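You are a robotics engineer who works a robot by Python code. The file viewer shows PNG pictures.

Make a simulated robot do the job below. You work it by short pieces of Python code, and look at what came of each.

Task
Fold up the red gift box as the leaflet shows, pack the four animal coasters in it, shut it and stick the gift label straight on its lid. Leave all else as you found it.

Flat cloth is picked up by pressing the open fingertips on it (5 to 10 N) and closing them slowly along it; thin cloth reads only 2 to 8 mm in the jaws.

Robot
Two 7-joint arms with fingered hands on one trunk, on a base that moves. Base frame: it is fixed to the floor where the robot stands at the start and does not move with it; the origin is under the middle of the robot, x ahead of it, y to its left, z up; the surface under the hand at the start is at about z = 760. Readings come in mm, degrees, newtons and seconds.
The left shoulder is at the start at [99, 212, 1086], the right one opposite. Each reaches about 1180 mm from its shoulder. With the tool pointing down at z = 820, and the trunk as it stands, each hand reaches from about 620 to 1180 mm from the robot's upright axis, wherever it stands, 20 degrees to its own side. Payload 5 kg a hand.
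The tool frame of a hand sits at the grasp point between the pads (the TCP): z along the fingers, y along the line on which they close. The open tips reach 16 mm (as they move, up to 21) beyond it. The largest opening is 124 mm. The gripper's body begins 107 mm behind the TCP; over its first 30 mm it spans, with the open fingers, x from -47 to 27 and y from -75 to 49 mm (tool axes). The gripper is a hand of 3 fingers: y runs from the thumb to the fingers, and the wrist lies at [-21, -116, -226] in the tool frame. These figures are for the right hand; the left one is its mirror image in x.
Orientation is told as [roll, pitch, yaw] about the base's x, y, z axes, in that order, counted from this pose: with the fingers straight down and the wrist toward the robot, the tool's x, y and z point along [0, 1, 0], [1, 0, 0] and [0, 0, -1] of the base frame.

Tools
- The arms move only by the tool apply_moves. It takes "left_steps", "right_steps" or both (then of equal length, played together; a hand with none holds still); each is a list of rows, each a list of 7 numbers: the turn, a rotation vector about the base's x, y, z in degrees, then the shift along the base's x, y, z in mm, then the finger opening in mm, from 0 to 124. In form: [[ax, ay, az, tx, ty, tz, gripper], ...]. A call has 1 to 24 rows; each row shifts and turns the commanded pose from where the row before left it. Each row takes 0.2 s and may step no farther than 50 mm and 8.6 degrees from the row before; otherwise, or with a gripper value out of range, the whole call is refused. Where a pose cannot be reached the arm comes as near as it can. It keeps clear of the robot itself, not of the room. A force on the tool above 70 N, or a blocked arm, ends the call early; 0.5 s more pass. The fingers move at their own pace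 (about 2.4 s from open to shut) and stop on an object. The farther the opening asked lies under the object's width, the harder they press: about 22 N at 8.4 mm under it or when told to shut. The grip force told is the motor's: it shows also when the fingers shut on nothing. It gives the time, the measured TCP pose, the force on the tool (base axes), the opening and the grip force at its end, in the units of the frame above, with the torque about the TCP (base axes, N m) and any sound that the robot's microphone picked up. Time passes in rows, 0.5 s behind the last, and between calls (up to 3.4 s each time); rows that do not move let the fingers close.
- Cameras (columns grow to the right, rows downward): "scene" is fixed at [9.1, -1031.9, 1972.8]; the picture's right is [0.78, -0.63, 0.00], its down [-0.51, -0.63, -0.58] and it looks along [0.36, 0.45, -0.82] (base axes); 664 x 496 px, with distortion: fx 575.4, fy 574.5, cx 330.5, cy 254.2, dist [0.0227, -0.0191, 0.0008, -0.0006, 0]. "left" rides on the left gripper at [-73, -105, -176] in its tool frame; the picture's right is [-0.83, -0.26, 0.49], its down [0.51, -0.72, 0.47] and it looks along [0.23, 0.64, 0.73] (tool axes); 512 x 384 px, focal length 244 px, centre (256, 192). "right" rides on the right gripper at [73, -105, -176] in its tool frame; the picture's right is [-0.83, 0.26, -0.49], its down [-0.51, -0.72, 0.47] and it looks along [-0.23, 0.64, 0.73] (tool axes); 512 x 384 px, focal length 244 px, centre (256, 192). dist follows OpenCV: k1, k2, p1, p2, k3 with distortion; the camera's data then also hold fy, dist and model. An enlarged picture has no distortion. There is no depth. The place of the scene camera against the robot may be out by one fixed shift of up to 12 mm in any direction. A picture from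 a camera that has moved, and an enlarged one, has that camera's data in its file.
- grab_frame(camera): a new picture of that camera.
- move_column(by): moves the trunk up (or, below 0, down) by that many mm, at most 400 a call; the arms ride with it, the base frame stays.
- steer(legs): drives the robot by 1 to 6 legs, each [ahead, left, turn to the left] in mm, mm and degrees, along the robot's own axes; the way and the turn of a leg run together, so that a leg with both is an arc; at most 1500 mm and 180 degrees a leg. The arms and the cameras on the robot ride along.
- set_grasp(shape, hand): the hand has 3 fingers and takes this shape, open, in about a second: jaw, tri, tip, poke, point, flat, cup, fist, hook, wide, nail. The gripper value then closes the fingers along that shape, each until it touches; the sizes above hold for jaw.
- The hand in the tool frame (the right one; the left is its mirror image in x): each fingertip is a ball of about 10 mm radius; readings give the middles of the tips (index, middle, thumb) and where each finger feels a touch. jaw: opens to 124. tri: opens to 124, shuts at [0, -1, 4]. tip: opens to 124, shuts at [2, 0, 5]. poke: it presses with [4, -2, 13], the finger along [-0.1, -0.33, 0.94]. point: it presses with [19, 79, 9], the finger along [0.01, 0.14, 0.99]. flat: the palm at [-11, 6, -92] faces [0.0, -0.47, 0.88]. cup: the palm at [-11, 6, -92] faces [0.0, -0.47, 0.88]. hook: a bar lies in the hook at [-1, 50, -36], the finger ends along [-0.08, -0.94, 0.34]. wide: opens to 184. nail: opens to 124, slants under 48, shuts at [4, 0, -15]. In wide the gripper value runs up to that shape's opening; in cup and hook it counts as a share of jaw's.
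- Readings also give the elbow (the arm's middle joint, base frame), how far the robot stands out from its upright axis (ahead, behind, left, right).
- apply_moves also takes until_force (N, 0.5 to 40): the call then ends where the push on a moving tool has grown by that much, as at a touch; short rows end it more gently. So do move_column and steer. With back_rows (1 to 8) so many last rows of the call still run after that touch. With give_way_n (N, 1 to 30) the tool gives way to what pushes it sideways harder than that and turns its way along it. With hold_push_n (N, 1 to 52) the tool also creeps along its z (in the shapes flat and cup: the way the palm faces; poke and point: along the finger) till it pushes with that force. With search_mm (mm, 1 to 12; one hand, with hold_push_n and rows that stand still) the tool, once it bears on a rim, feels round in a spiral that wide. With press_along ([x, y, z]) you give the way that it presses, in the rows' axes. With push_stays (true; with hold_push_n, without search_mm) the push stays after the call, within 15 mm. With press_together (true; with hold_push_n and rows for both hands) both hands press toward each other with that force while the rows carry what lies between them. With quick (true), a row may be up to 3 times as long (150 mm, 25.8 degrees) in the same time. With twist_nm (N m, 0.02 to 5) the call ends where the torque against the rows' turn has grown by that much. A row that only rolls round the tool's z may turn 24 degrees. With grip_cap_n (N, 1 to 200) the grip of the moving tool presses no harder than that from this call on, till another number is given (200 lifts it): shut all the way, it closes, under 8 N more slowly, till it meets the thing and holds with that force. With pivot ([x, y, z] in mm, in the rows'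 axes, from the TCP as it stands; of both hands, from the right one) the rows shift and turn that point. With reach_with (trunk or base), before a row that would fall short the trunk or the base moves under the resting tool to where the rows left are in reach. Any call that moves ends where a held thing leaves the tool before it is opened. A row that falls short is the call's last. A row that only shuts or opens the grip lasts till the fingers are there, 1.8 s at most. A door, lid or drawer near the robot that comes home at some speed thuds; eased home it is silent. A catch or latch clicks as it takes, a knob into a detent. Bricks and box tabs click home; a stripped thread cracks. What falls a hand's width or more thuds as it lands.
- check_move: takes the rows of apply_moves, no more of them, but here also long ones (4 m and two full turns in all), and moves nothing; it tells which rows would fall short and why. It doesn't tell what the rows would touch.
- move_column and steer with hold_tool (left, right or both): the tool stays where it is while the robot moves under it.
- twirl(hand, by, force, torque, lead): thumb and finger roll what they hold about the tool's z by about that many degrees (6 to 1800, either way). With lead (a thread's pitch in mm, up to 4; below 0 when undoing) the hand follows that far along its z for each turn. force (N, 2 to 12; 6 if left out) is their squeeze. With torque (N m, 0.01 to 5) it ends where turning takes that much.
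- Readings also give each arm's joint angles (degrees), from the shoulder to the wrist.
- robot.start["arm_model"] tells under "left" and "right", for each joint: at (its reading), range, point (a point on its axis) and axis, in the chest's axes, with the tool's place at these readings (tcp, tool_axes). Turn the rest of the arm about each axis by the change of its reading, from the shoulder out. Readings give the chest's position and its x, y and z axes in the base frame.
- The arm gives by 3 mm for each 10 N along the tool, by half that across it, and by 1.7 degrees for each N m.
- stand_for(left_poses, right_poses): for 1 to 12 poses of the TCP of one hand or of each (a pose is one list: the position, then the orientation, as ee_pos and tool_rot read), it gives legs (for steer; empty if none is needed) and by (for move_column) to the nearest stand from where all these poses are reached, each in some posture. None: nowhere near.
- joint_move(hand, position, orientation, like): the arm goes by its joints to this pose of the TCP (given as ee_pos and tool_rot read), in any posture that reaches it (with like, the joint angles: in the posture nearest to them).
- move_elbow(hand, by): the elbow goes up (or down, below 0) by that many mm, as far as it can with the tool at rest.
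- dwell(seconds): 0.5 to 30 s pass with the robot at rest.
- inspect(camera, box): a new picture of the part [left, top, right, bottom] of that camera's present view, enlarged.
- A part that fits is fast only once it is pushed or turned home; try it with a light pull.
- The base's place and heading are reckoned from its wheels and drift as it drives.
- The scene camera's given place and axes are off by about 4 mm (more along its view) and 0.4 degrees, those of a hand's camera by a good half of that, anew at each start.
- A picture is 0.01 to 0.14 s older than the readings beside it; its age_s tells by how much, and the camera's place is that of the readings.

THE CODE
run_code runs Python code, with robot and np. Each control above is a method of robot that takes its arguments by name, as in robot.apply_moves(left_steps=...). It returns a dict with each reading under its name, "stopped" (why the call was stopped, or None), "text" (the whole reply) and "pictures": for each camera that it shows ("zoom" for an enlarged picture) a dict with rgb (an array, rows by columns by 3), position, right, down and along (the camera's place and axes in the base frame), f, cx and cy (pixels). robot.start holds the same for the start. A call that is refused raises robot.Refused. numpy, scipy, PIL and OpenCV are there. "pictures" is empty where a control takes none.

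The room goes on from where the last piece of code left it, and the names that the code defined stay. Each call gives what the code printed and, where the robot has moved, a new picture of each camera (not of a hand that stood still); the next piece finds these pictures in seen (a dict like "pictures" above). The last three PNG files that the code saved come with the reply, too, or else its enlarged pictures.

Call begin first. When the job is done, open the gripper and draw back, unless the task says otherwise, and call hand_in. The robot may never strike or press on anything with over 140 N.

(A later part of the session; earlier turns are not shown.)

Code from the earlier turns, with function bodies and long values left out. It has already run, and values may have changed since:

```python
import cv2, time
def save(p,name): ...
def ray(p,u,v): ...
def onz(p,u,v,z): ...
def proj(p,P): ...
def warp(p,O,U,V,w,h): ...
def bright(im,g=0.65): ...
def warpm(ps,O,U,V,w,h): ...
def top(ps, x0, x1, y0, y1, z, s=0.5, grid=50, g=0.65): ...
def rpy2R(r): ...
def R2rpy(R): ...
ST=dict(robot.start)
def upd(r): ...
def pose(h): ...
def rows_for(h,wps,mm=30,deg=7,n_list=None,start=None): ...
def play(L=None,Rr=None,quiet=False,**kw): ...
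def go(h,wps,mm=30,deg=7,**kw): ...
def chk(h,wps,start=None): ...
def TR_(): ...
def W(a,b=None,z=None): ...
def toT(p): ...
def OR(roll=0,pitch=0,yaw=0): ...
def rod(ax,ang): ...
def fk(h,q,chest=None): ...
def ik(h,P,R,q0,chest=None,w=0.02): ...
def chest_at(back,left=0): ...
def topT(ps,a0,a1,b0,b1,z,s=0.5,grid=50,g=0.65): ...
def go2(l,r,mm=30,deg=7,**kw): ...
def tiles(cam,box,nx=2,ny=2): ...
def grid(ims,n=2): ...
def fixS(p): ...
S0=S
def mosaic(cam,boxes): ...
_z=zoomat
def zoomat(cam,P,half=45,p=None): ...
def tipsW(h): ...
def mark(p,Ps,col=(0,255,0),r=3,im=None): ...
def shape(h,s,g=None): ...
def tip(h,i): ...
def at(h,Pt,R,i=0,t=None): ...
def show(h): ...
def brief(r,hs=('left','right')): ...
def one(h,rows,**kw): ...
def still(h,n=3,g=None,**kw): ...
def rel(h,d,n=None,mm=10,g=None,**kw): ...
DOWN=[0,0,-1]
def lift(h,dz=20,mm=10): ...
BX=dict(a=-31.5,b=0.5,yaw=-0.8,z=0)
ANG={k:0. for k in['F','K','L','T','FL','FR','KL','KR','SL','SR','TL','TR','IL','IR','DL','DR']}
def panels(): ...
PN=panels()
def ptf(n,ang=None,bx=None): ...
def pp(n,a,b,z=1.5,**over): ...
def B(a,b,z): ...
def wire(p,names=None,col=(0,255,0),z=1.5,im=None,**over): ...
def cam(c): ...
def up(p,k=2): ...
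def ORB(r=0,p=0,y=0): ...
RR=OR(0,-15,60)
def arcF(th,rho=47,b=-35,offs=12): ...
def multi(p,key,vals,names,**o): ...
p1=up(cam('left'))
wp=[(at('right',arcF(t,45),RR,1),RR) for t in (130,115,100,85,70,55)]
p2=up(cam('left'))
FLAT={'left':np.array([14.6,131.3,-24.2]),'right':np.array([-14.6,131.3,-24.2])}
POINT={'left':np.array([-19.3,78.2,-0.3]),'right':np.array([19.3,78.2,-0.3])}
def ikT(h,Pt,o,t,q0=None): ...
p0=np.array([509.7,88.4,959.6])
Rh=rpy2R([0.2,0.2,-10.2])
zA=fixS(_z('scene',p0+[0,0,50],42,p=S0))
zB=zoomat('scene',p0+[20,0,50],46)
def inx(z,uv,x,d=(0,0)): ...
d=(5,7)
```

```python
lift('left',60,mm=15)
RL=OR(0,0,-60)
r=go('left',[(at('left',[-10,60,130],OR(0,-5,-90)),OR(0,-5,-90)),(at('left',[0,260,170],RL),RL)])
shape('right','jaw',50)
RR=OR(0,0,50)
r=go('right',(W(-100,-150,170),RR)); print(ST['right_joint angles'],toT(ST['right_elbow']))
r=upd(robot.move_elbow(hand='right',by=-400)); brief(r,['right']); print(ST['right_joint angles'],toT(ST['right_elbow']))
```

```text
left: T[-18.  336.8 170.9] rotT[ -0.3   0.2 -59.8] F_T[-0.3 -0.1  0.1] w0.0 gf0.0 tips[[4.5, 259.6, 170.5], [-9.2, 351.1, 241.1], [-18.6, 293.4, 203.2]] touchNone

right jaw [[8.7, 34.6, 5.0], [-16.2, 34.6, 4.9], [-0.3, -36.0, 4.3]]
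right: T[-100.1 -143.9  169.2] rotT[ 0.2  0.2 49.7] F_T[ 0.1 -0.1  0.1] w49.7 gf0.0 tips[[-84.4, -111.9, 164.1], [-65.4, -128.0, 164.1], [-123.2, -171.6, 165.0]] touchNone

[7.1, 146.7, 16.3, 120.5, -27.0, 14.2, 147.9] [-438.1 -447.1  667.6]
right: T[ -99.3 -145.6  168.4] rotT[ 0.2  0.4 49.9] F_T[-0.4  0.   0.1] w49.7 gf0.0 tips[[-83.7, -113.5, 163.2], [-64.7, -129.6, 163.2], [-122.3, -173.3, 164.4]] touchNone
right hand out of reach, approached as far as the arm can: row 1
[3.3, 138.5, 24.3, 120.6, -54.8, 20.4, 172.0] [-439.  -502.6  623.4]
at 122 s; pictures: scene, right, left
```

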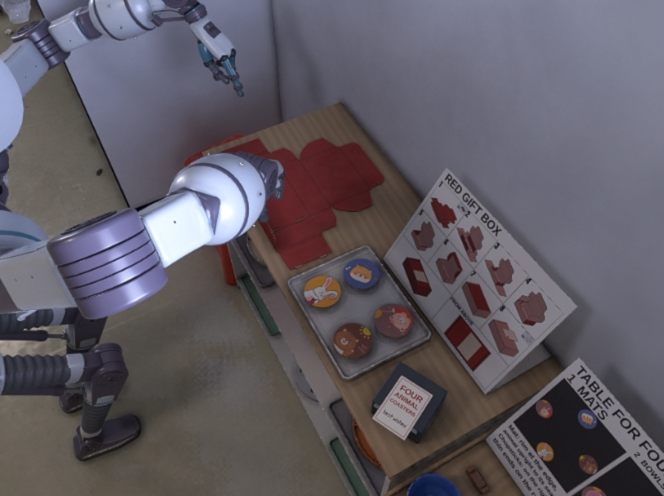

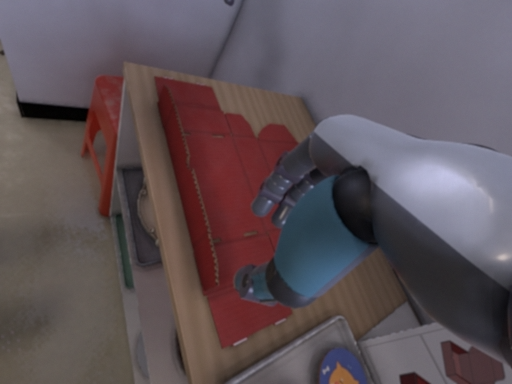

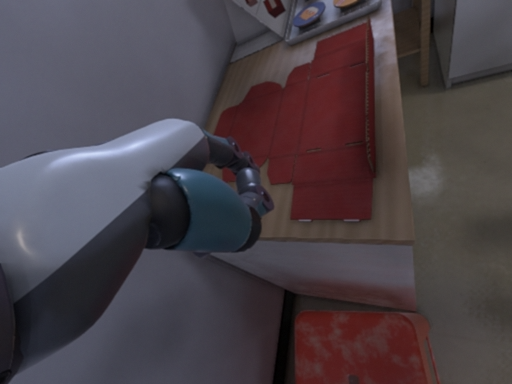

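```python
r=rel('right',[0,0,90],mm=30)
RR=OR(0,0,45); P=W(-70,-100,260)
q,e,mg=ik('right',P,RR,np.array([115,45,-70,115,70,-85,30.])); print(q,e,mg)
q0=np.array(ST['right_joint angles'])
for s in np.linspace(0,1,9):
    p,Rt,pts=fk('right',q0+(q-q0)*s); print(toT(p).round(0),toT(pts[3]).round(0),toT(pts[5]).round(0))
```

```text
right: T[-100.3 -146.9  260.3] rotT[ 0.1  0.3 49.8] F_T[ 0.3 -0.4 -0.3] w49.7 gf0.1 tips[[-83.2, -114.8, 255.2], [-65.6, -130.9, 255.2], [-123.3, -174.6, 256.2]] touchNone

[121.4  52.  -63.9 115.1  85.3 -76.4  18.6] 0.0036600856669164843 28.882676896580975
[-101. -148.  261.] [-479. -521.  627.] [-158. -250.  487.]
[ -64. -214.  357.] [-569. -584.  595.] [-192. -365.  517.]
[ -35. -306.  435.] [-633. -632.  530.] [-228. -453.  511.]
[ -14. -403.  464.] [-659. -662.  446.] [-246. -504.  480.]
[  10. -460.  430.] [-643. -675.  362.] [-238. -514.  442.]
[  37. -438.  362.] [-590. -669.  297.] [-208. -480.  416.]
[  46. -337.  300.] [-511. -645.  264.] [-169. -410.  416.]
[  10. -204.  267.] [-424. -605.  271.] [-140. -311.  443.]
[ -70. -100.  260.] [-345. -551.  319.] [-137. -197.  486.]
at 123 s; pictures: scene, right
```

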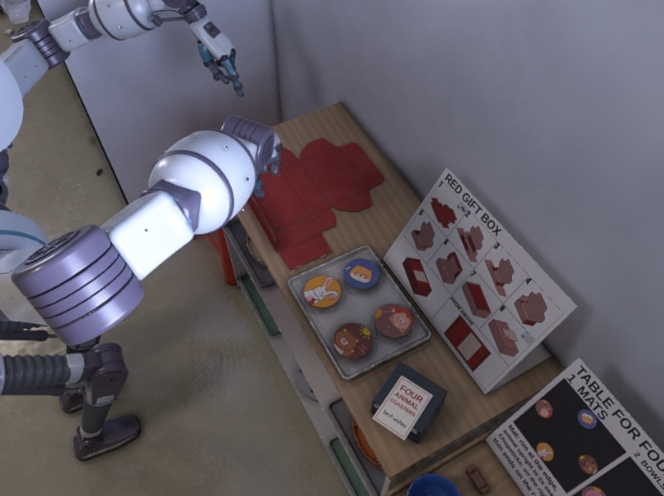

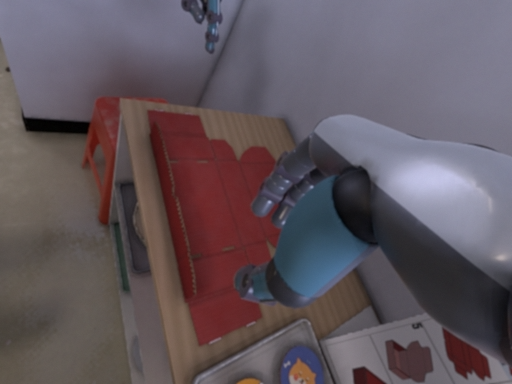

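```python
try:
    r=upd(robot.joint_move(hand='right',position=list(map(float,P)),orientation=list(map(float,R2rpy(RR))),like=list(map(float,q))))
    brief(r,['right']); print(ST['right_joint angles'],toT(ST['right_elbow']))
except robot.Refused as e: print('refused',e)
```

```text
right: T[ -69.6 -101.1  260. ] rotT[ 0.   0.1 45.3] F_T[0.7 0.  0.7] w49.7 gf0.1 tips[[-50.0, -70.4, 255.0], [-33.8, -87.9, 255.0], [-94.7, -126.9, 255.8]] touchNone

[118.3, 51.1, -60.2, 115.0, 84.3, -78.5, 18.1] [-343.3 -545.6  305.3]
at 131 s; pictures: scene, right
```

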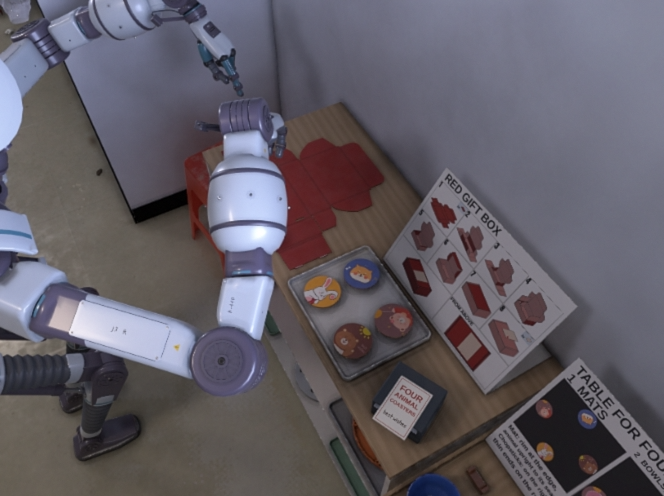

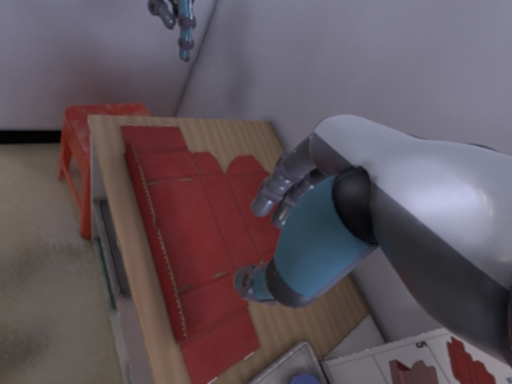

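```python
RR=ORB(0,0,0)
wp=[(W(B(-65.5,0,130)),RR),(W(B(-65.5,0,36)),RR)]
print(chk('right',wp))
r=go('right',wp[0])
save(wire(up(cam('left'))),'a.png'); save(wire(up(cam('right'))),'b.png'); print(ST['right_joint angles'])
```

```text
every row is in reach
right fingertips at the last pose, as now bent (base frame): [[499.0, -99.0, 791.0], [495.0, -122.0, 791.0], [428.0, -93.0, 792.0]]
right: T[-98.3   4.9 129.5] rotT[ 0.1 -0.1 -1.2] F_T[-0.1 -0.3  0. ] w49.7 gf0.1 tips[[-62.6, 11.8, 124.7], [-64.1, -12.0, 124.6], [-134.3, 5.4, 125.1]] touchNone

[115.0, 35.8, -74.1, 125.0, 50.1, -99.8, 81.8]
at 133 s; pictures: scene, right, a.png, b.png
```

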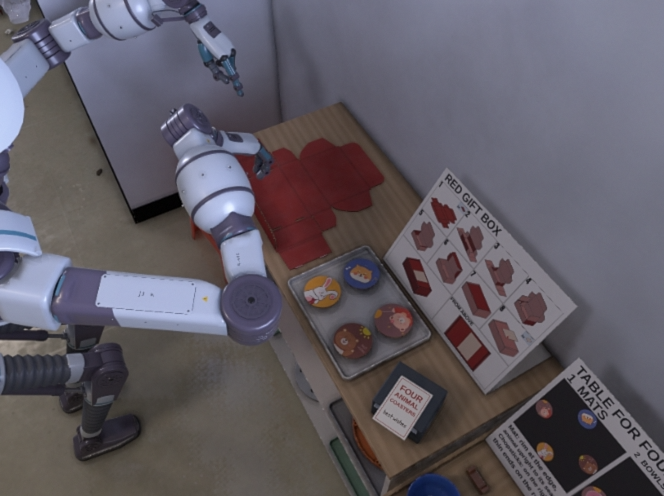

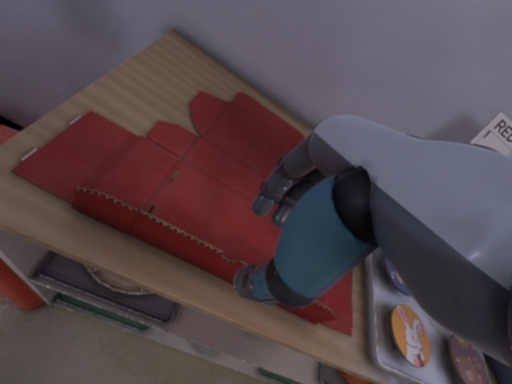

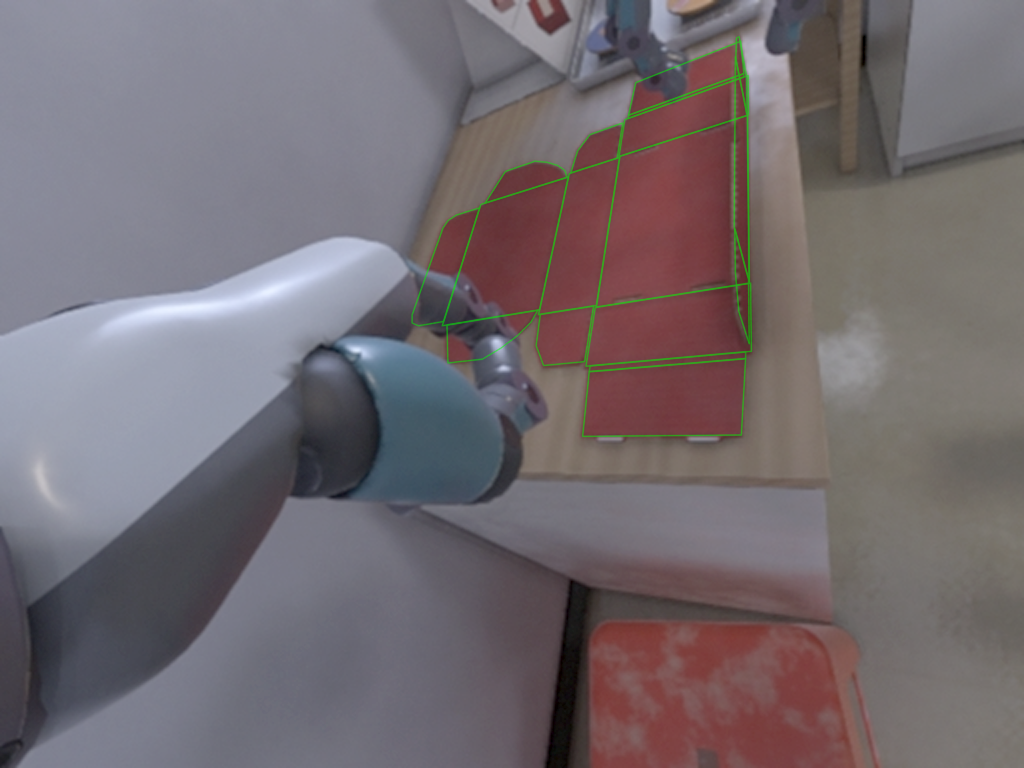

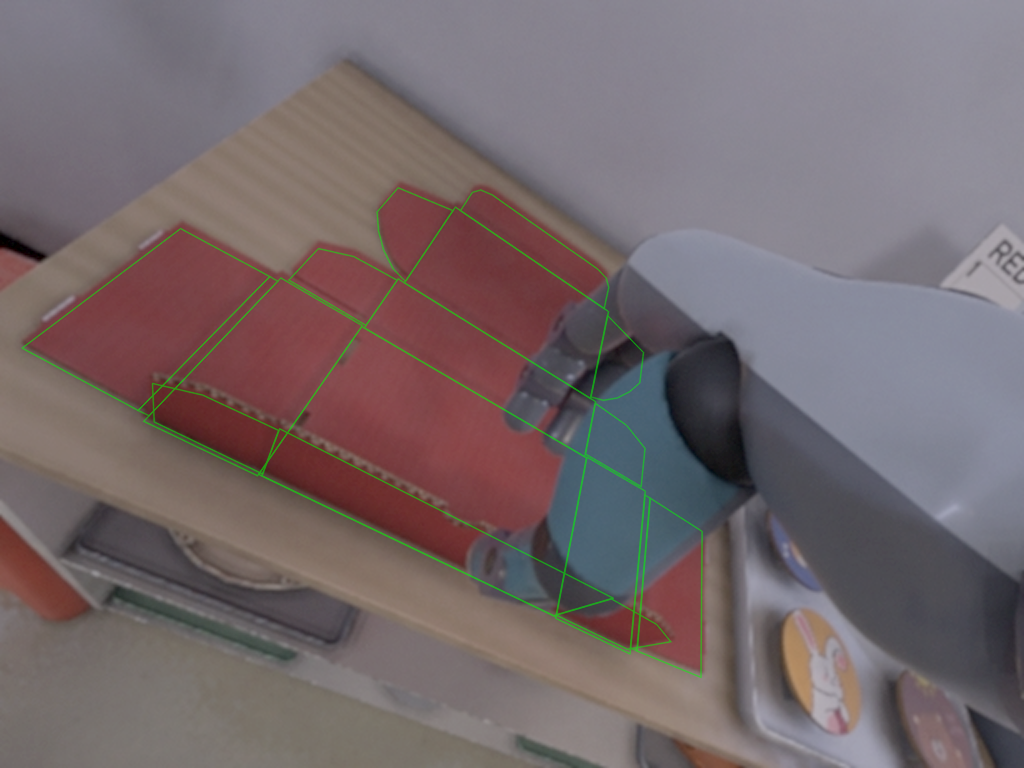

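```python
r=go('right',(W(B(-65,0,36)),RR),mm=15)
r=still('right',3,g=8,grip_cap_n=14)
r=still('right',5,g=0)
p0,R0h=pose('right')
BX.update(a=-32,b=97,yaw=20)
tgt=W(B(-65,0,37))
r=go('right',(tgt,ORB(0,0,0)),mm=5,deg=1.5)
save(wire(up(cam('left'))),'a.png'); save(wire(up(cam('right'))),'b.png'); print(ST['right_joint angles'])
```

```text
right: T[-98.9   1.5  35.5] rotT[-0.2  0.  -0.6] F_T[-0.4 -1.3  0.2] w49.7 gf0.0 tips[[-63.3, 8.8, 30.6], [-64.5, -15.0, 30.7], [-134.9, 1.6, 31.2]] touchNone

right: T[-99.1   1.7  35.4] rotT[-0.1  0.  -0.6] F_T[ 0.4 -0.1 -0.7] w8.4 gf0.0 tips[[-85.1, 9.4, 30.0], [-84.6, -14.6, 30.0], [-114.1, 2.7, 30.7]] touchNone

right: T[-99.1   1.7  35.3] rotT[-0.1 -0.1 -0.6] F_T[-0.4 -0.5 -0.1] w0.0 gf13.9 tips[[-91.2, 10.1, 29.9], [-90.1, -14.2, 30.5], [-109.3, 1.4, 32.4]] touch[[7.9, 1.1, 5.2], [-14.7, 1.0, 5.1], [0.2, -1.7, 2.4]]

right: T[-88.9  74.9  36.8] rotT[ 0.  0. 20.] F_T[ 0.2  0.4 -0.1] w0.0 gf14.3 tips[[-84.5, 85.6, 31.4], [-76.2, 64.2, 32.6], [-98.4, 72.7, 33.4]] touch[[8.7, 2.5, 4.5], [-14.1, 0.0, 3.8], [0.9, -1.8, 2.5]]

[109.6, 32.6, -80.7, 119.3, 44.6, -81.3, 66.1]
at 141 s; pictures: scene, right, a.png, b.png
```

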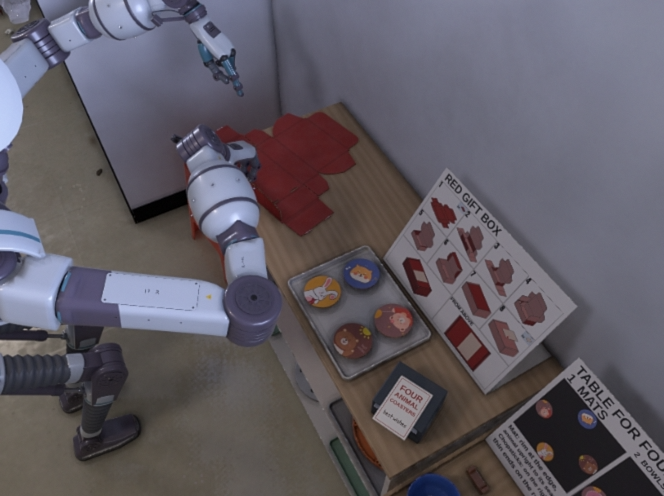

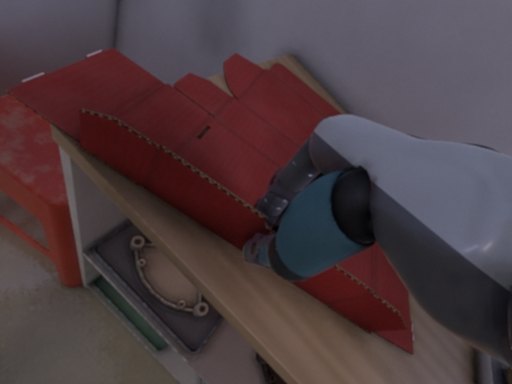

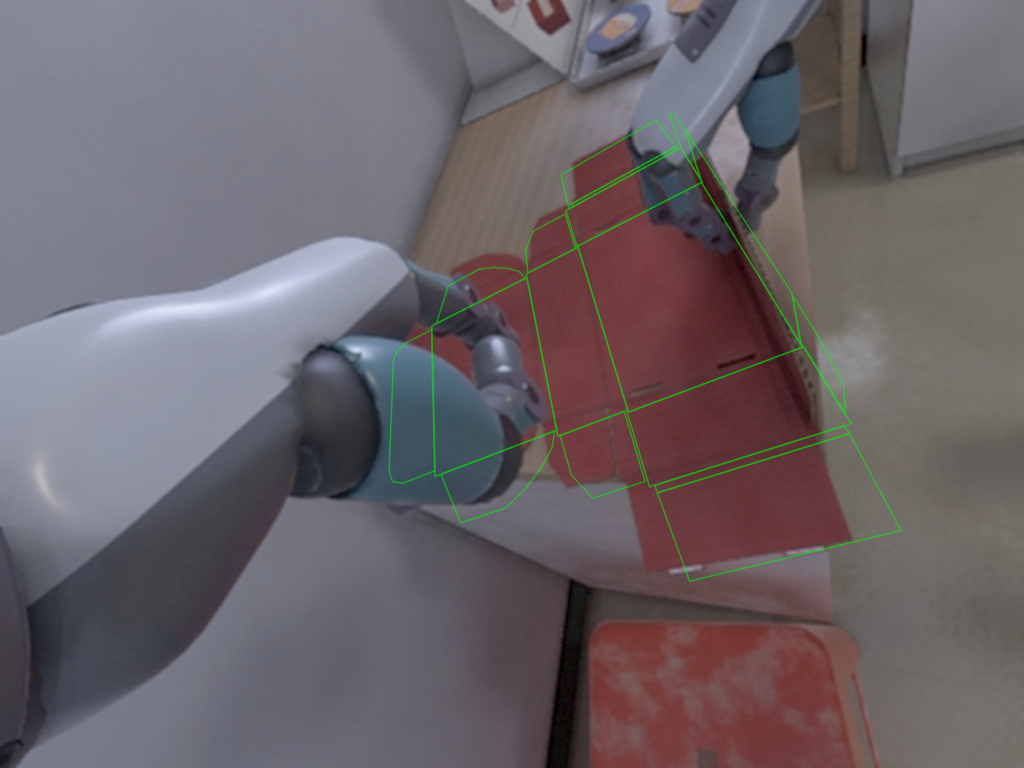

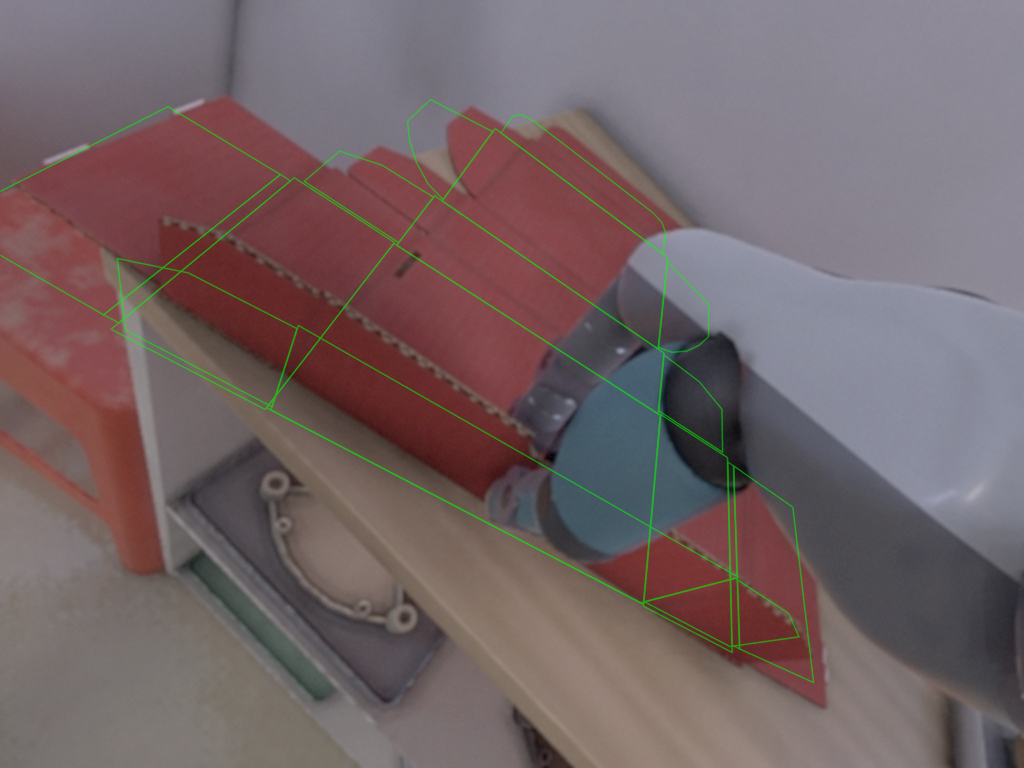

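```python
r=go('right',(tgt+TR_()@[0,6,0],ORB(0,0,6)),mm=3,deg=1)
r=still('right',8,g=124)
r=go('right',(W(B(-75,0,120)),ORB(0,-15,0)))
ps2=tiles('scene',[190,80,380,250])
def wireT(im,a1,b1,s,names=None,col=(0,255,0)):
    for n in names or PN:
        pts=np.array([pp(n,a,b) for a,b in PN[n][3]]); uv=np.stack([(b1-pts[:,1])/s,(a1-pts[:,0])/s],-1)
        cv2.polylines(im,[np.round(uv*8).astype(np.int32)],True,col,1,cv2.LINE_AA,3)
    return im
save(wireT(topT(ps2,-200,350,-200,400,3,s=0.6),350,400,0.6),'a.png')
pL=up(cam('left')); pR=up(cam('right'))
save(wire(pL),'b.png'); save(wire(pR),'c.png')
```

```text
right: T[-94.2  79.1  38.5] rotT[ 0.  -0.1 25.7] F_T[-0.5 -0.3 -0.1] w0.0 gf14.3 tips[[-90.9, 90.2, 33.1], [-80.5, 69.8, 34.3], [-103.5, 76.0, 35.1]] touch[[9.6, 2.0, 4.6], [-15.6, 0.1, 4.3], [-0.5, -1.9, 2.5]]

right: T[-94.3  79.3  38.6] rotT[-0.  -0.1 25.8] F_T[ 0.5 -0.3 -0.6] w116.7 gf0.1 tips[[-34.0, 118.7, 34.8], [-24.2, 97.8, 33.9], [-159.6, 48.3, 37.5]] touchNone

right: T[-101.7   71.8  118.1] rotT[ -0.  -14.8  20.2] F_T[-0.3 -0.7  0.2] w116.7 gf0.0 tips[[-39.2, 104.6, 132.6], [-30.0, 81.5, 132.0], [-167.3, 48.2, 98.7]] touchNone
at 153 s; pictures: scene, right, a.png, b.png, c.png
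```

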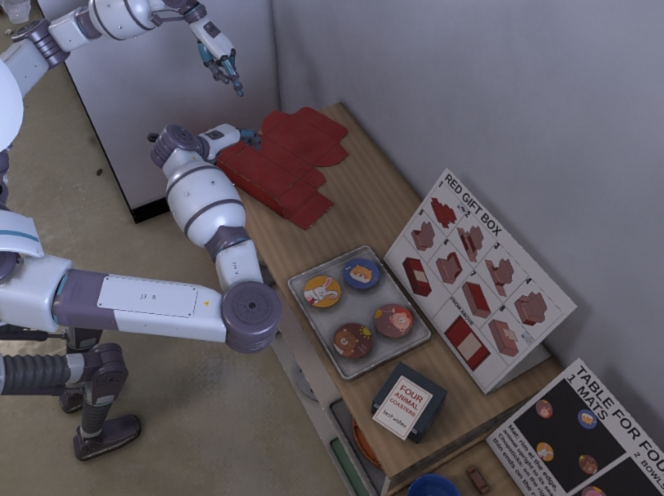

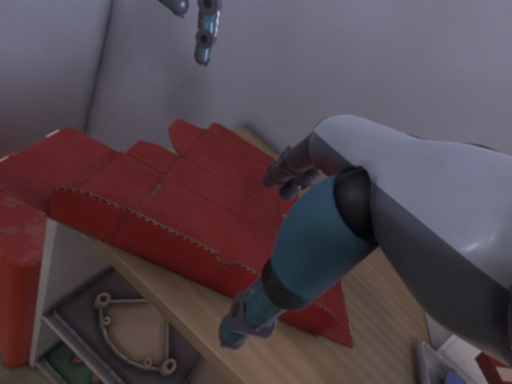

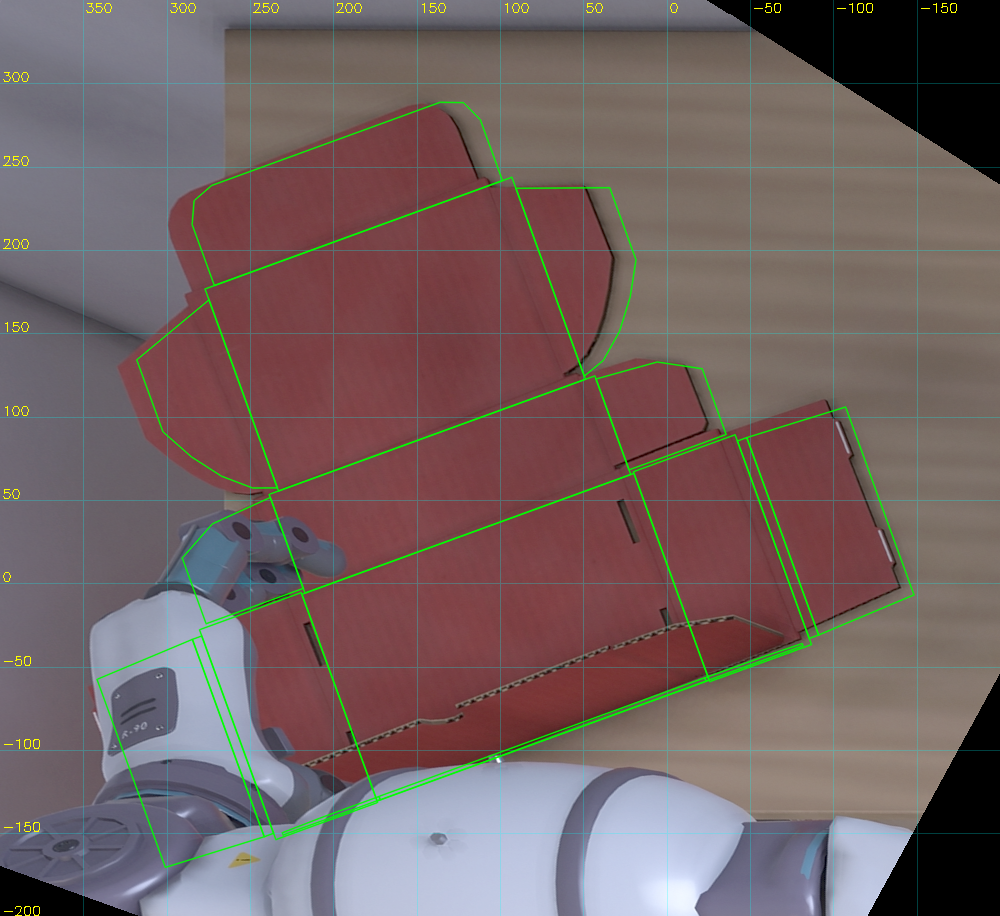

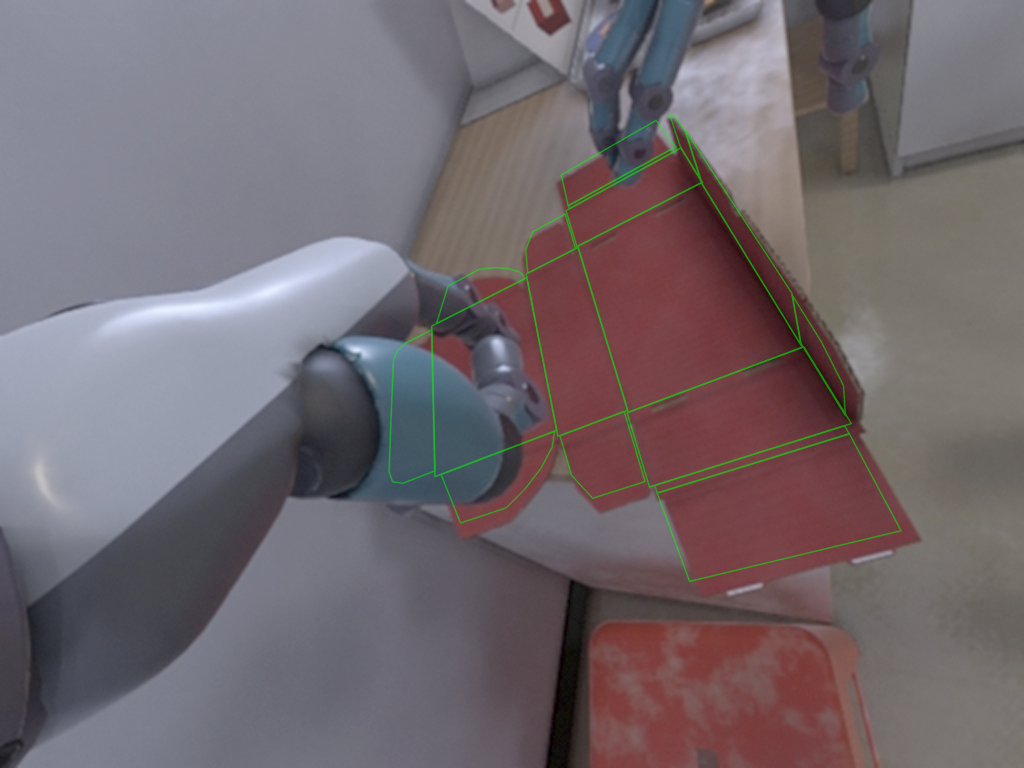

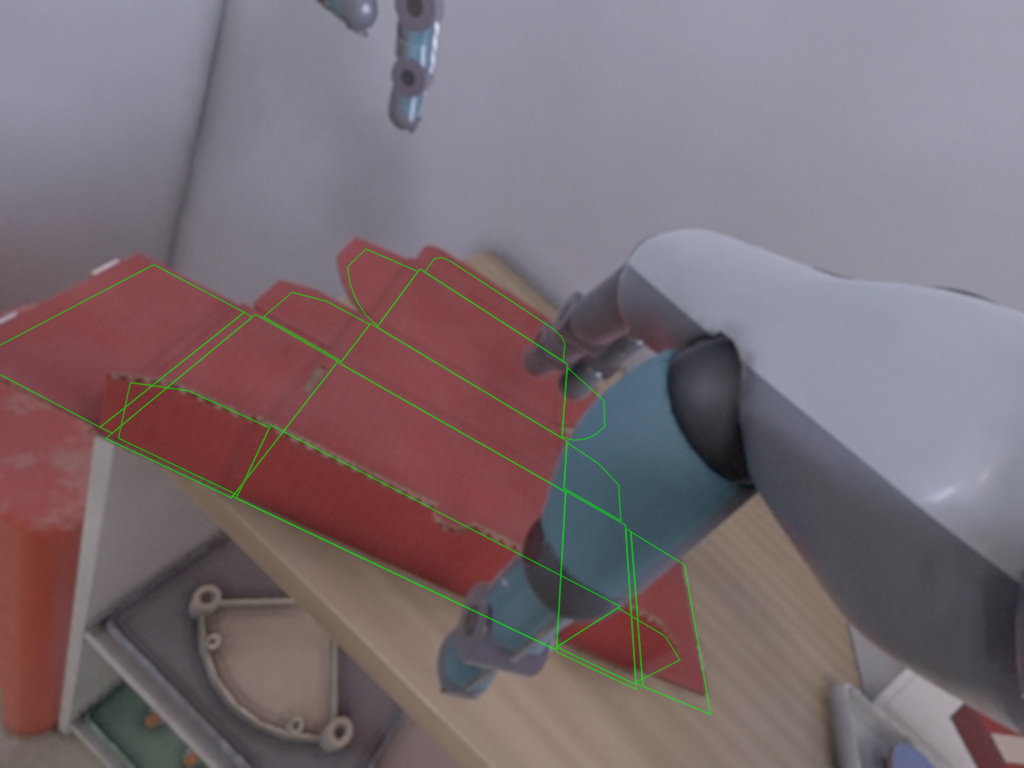

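```python
BX.update(a=-33.5,b=104,yaw=21.3); ANG['F']=90
still('right',3,g=124,quiet=True)
RR=ORB(0,-15,0)
r=go('right',[(at('right',B(-15,28,60),RR),RR),(at('right',B(-15,28,22),RR),RR)],mm=15)
r=rel('right',[0,0,-14],mm=2,until_force=3)
r=still('right',8,hold_push_n=12,press_along=DOWN,push_stays=True)
shape('left','flat',124); still('left',4,quiet=True)
RL=ORB(0,-10,-100)
def lidpt(th,d=62,b=108,offs=11,k=0.5,mx=19): return pp('L',129+d,b,1.5-offs,K=th,L=min(mx,k*th))
wp=[(at('left',B(190,230,60),RL),RL),(at('left',B(190,200,-45),RL),RL),(at('left',B(190,128,-45),RL),RL),(at('left',B(190,128,10),RL),RL)]+[(at('left',lidpt(t),RL),RL) for t in(20,40,60,80,100)]
print(chk('left',wp)); print(B(190,128,0),B(220,114,0))
```

```text
right: T[-119.9   89.2    7.7] rotT[ -0.3 -14.9  21.4] F_T[0.3 0.3 0.1] w116.7 gf0.0 tips[[-58.1, 123.3, 22.2], [-48.5, 100.4, 21.8], [-184.9, 64.3, -11.9]] touchNone

right: T[-120.1   91.2   -1.1] rotT[ -0.3 -15.   21.4] F_T[ 0.3 -0.5  0.6] w117.0 gf0.0 tips[[-58.3, 125.3, 13.6], [-48.7, 102.4, 13.1], [-185.1, 66.3, -20.8]] touch[None, [-9.9, 75.0, 16.2], None]
stopped in row 7 (right hand): the force on the tool changed by as much as was asked; the commanded pose now lies on the row's line, as far along as the tool got
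right: T[-119.7   90.1   -5.8] rotT[ -0.3 -16.8  21.3] F_T[-3.6 -1.3 11.4] w116.1 gf0.0 tips[[-56.9, 123.2, 10.2], [-48.2, 100.5, 10.2], [-184.1, 65.5, -27.7]] touch[None, [-13.2, 75.3, 15.1], None]

left flat [[-15.7, 117.8, -29.2], [15.4, 130.7, -24.3], [-51.3, 68.9, -58.5]]
every row is in reach
left fingertips at the last pose, as now bent (base frame): [[558.0, 100.0, 884.0], [589.0, 87.0, 880.0], [522.0, 153.0, 903.0]]
[ 97.  292.3   0. ] [130.1 290.1   0. ]
at 166 s; pictures: scene, right, left
```

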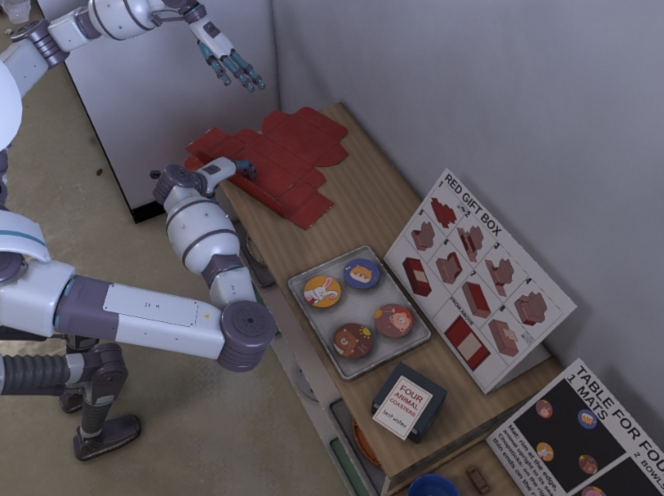

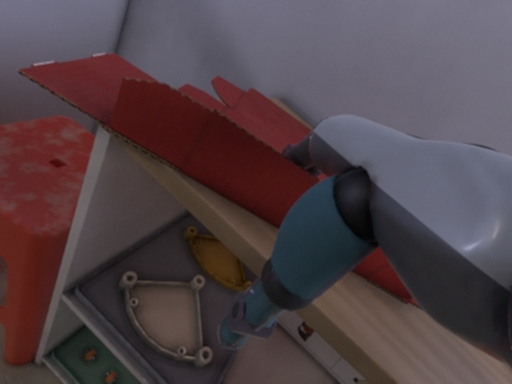

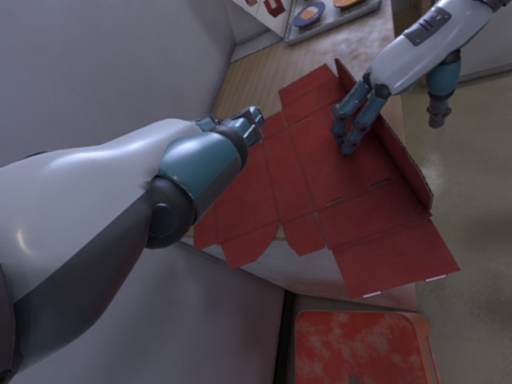

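```python
r=go('left',wp[:2],mm=25)
r=go('left',wp[2:3],mm=8)
r=go('left',wp[3:4]+[(at('left',lidpt(t,b=bb),RL),RL) for t,bb in((10,122),(20,114),(30,110),(40,108),(50,108))],mm=6)
brief(r,['right'])
save(wire(up(cam('left')),K=50,L=19),'a.png'); save(wire(up(cam('right')),K=50,L=19),'b.png')
save(wire(zoomat('scene',W(B(80,0,50)),75),K=50,L=19),'c.png')
```

```text
left: T[ 65.3 469.1 -96.2] rotT[  0.   -9.8 -78.9] F_T[-0.6  0.2 -0.6] w119.0 gf0.1 tips[[71.3, 357.1, -47.4], [104.4, 349.8, -50.0], [26.1, 402.4, -26.8]] touchNone

left: T[ 89.6 404.9 -92.6] rotT[ -0.2 -10.  -78.8] F_T[ 0.7  1.  -0.5] w119.0 gf0.1 tips[[95.8, 293.1, -43.3], [128.9, 285.8, -46.0], [50.6, 338.5, -22.8]] touchNone

left: T[ 51.  367.7  54.5] rotT[  0.2 -10.  -78.2] F_T[ 0.9  2.1 -1.5] w119.0 gf0.0 tips[[57.2, 256.3, 105.2], [90.8, 250.1, 96.6], [12.4, 300.6, 123.9]] touch[[-24.8, 111.5, -49.6], None, None]

right: T[-118.3   90.7   -4. ] rotT[ -0.3 -17.1  21. ] F_T[ 1.6 -1.9 13.1] w115.9 gf0.1 tips[[-57.0, 124.1, 12.8], [-48.5, 101.2, 12.3], [-182.7, 66.5, -26.2]] touch[None, [-12.8, 74.3, 16.8], None]
at 183 s; pictures: scene, left, a.png, b.png, c.png
```

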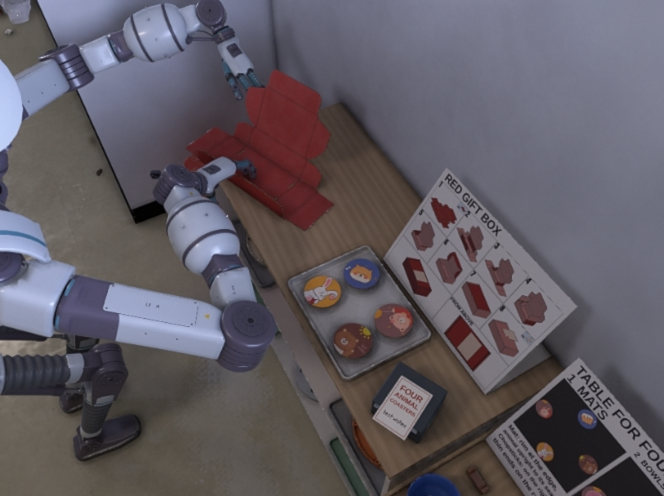

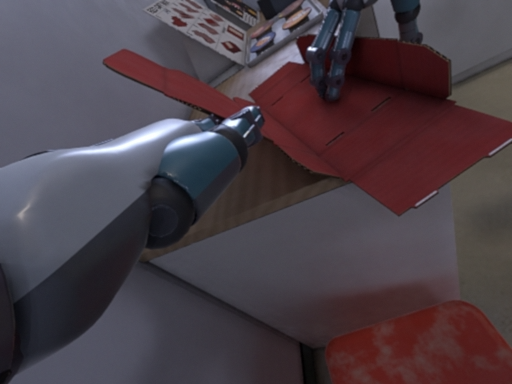

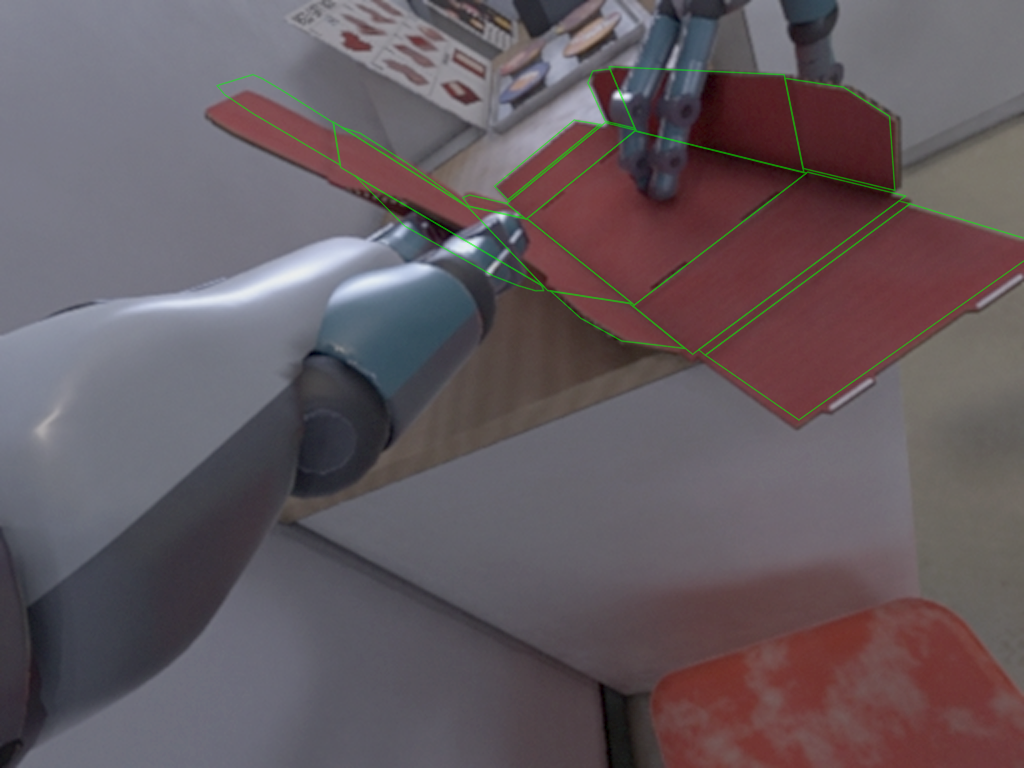

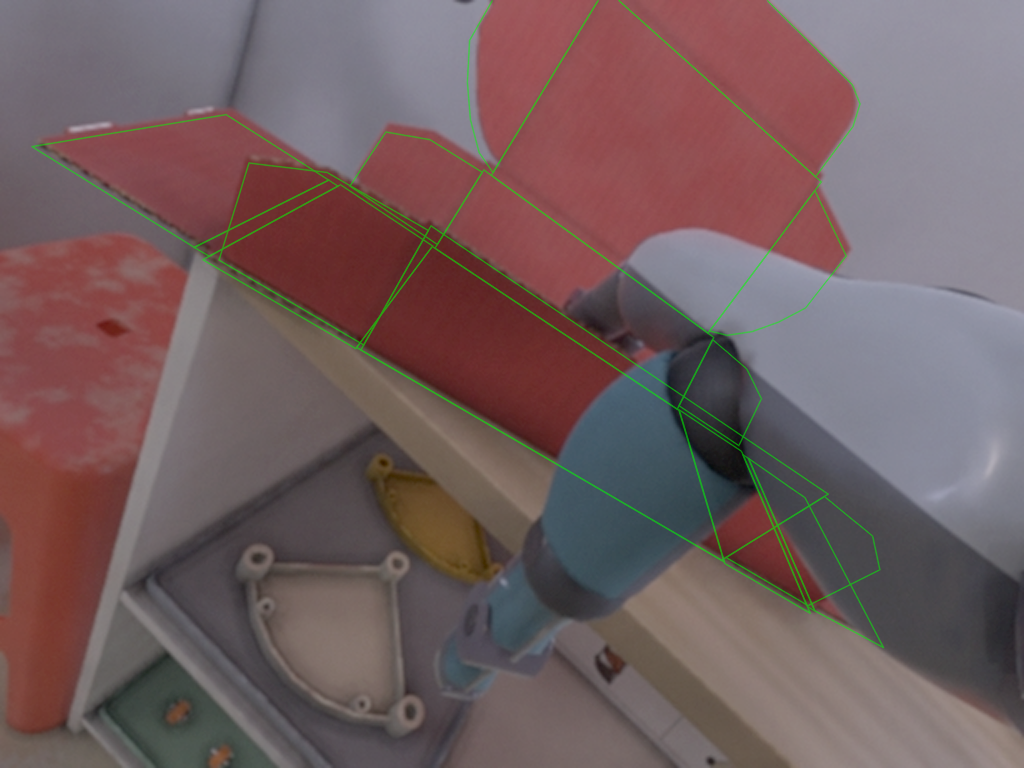

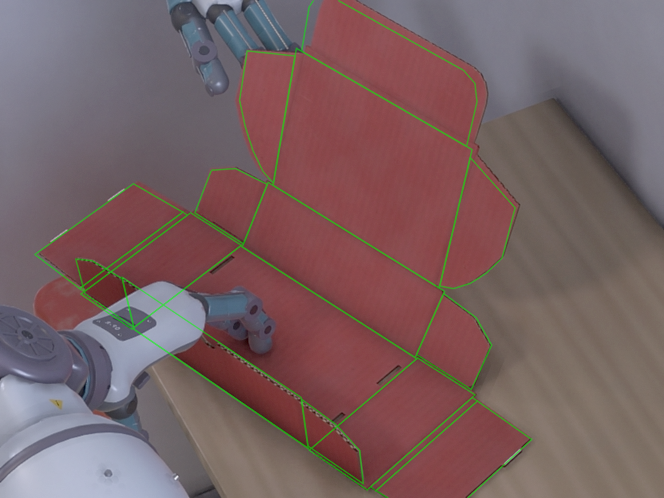

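```python
r=go('left',[(at('left',lidpt(t,b=104),RL),RL) for t in(60,70,80,90,102)],mm=6); brief(r,['right'])
z1=wire(zoomat('scene',W(B(50,0,80)),75),K=102,L=16); z2=wire(up(cam('left'),1.3),K=102,L=16)
r=go('left',[(at('left',lidpt(t,b=108,k=0),RL),RL) for t in(100,85,70,55,42)],mm=8)
r=go('left',[(at('left',lidpt(42,b=220,k=0),RL),RL)],mm=15)
z3=multi(zoomat('scene',W(B(50,0,80)),75),'K',[50,60,70],['K','L','T'],L=-2); z4=multi(up(cam('left'),1.3),'K',[50,60,70],['K','L','T'],L=-2)
save(grid([z1,z2,z3,z4]),'a.png')
```

```text
left: T[-48.8 323.1  71.9] rotT[ -0.3 -10.3 -78.7] F_T[1.  0.1 0.1] w0.0 gf0.0 tips[[-43.2, 207.1, 134.5], [-9.9, 205.5, 114.5], [-87.6, 256.9, 142.0]] touch[[-25.8, 125.9, -37.5], None, None]

right: T[-119.3   91.8   -4.2] rotT[ -0.3 -16.9  21.1] F_T[-1.2 -1.6 11.4] w116.5 gf0.1 tips[[-58.0, 125.3, 12.4], [-48.2, 102.0, 12.6], [-183.7, 67.4, -26.2]] touch[None, [-12.8, 75.7, 15.4], None]

left: T[ 77.4 380.2  13.2] rotT[  0.1 -10.1 -78.9] F_T[-1.  -0.4  0.1] w118.9 gf0.0 tips[[83.6, 267.4, 64.6], [115.8, 262.3, 55.5], [38.1, 313.8, 82.8]] touchNone

left: T[ 32.8 483.3  26.1] rotT[  0.  -10.  -78.8] F_T[-1.4  0.4  0.1] w118.9 gf0.0 tips[[39.2, 370.4, 77.3], [71.4, 365.3, 68.1], [-6.4, 416.7, 95.7]] touchNone
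at 198 s; pictures: scene, left, a.png
```

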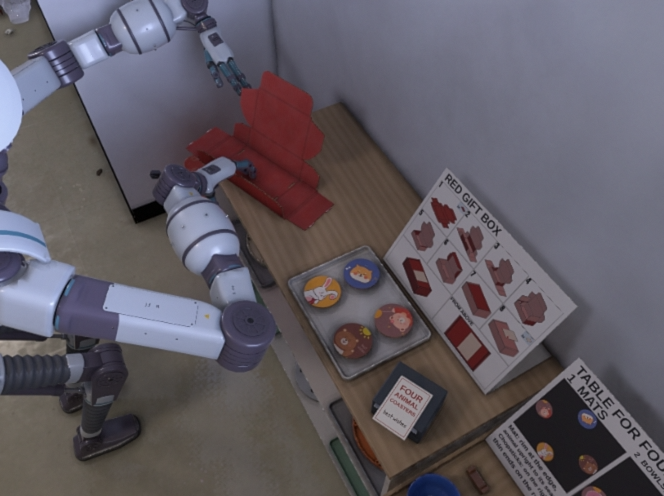

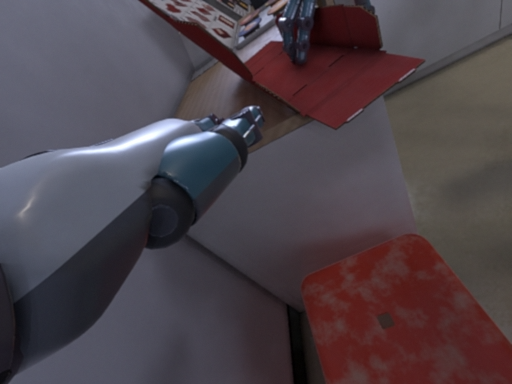

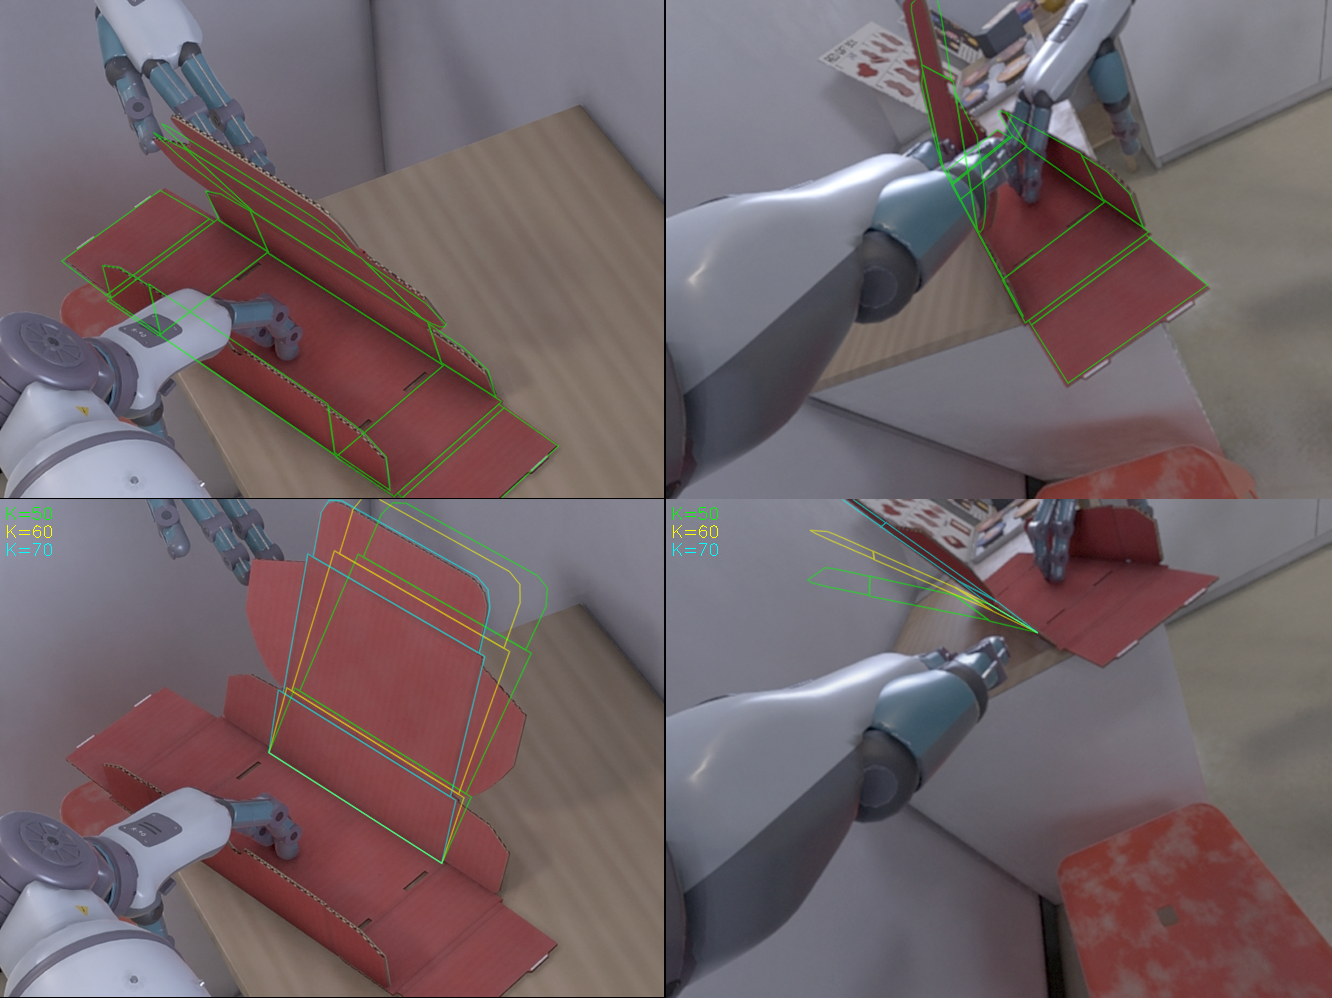

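```python
ANG.update(K=66,L=2)
def kpt(th,rho=45,b=82,offs=11): return pp('K',66+rho,b,1.5-offs,K=th)
s0=kpt(66,offs=20)
wp=[(at('left',kpt(66,b=215,offs=20),RL),RL),(at('left',s0,RL),RL)]
r=go('left',wp[:1],mm=20,quiet=True)
r=go('left',wp[1:],mm=8,until_force=3)
z0=wire(zoomat('scene',W(B(50,0,80)),75))
r=go('left',[(at('left',kpt(t),RL),RL) for t in(70,80,90,100,110,120)],mm=4); brief(r,['right'])
z1=wire(zoomat('scene',W(B(50,0,80)),75),K=120,L=2); z2=wire(up(cam('left'),1.3),K=120,L=2); z3=wire(up(cam('right'),1.3),K=120,L=2)
save(grid([z0,z1,z2,z3]),'a.png')
```

```text
left: T[ 29.  328.5 -16.4] rotT[ -0.2 -10.  -78.8] F_T[-0.5  0.1  0.2] w118.9 gf0.1 tips[[35.5, 215.7, 34.9], [67.4, 211.3, 24.4], [-10.0, 262.0, 53.4]] touchNone

left: T[-19.5 313.5  -2.1] rotT[ -0.1  -9.9 -77.9] F_T[ 4.1  1.4 -0.2] w0.1 gf0.0 tips[[-10.8, 198.5, 50.6], [20.7, 196.9, 38.5], [-57.5, 246.2, 67.5]] touch[[-22.4, 120.9, -29.1], None, None]

right: T[-119.2   91.9   -4.1] rotT[ -0.3 -16.9  21.2] F_T[-1.  -0.7 11.2] w116.2 gf0.0 tips[[-58.0, 125.5, 12.5], [-48.2, 101.8, 12.5], [-183.6, 67.4, -26.1]] touch[None, [-12.6, 75.3, 16.0], None]
at 212 s; pictures: scene, left, a.png
```

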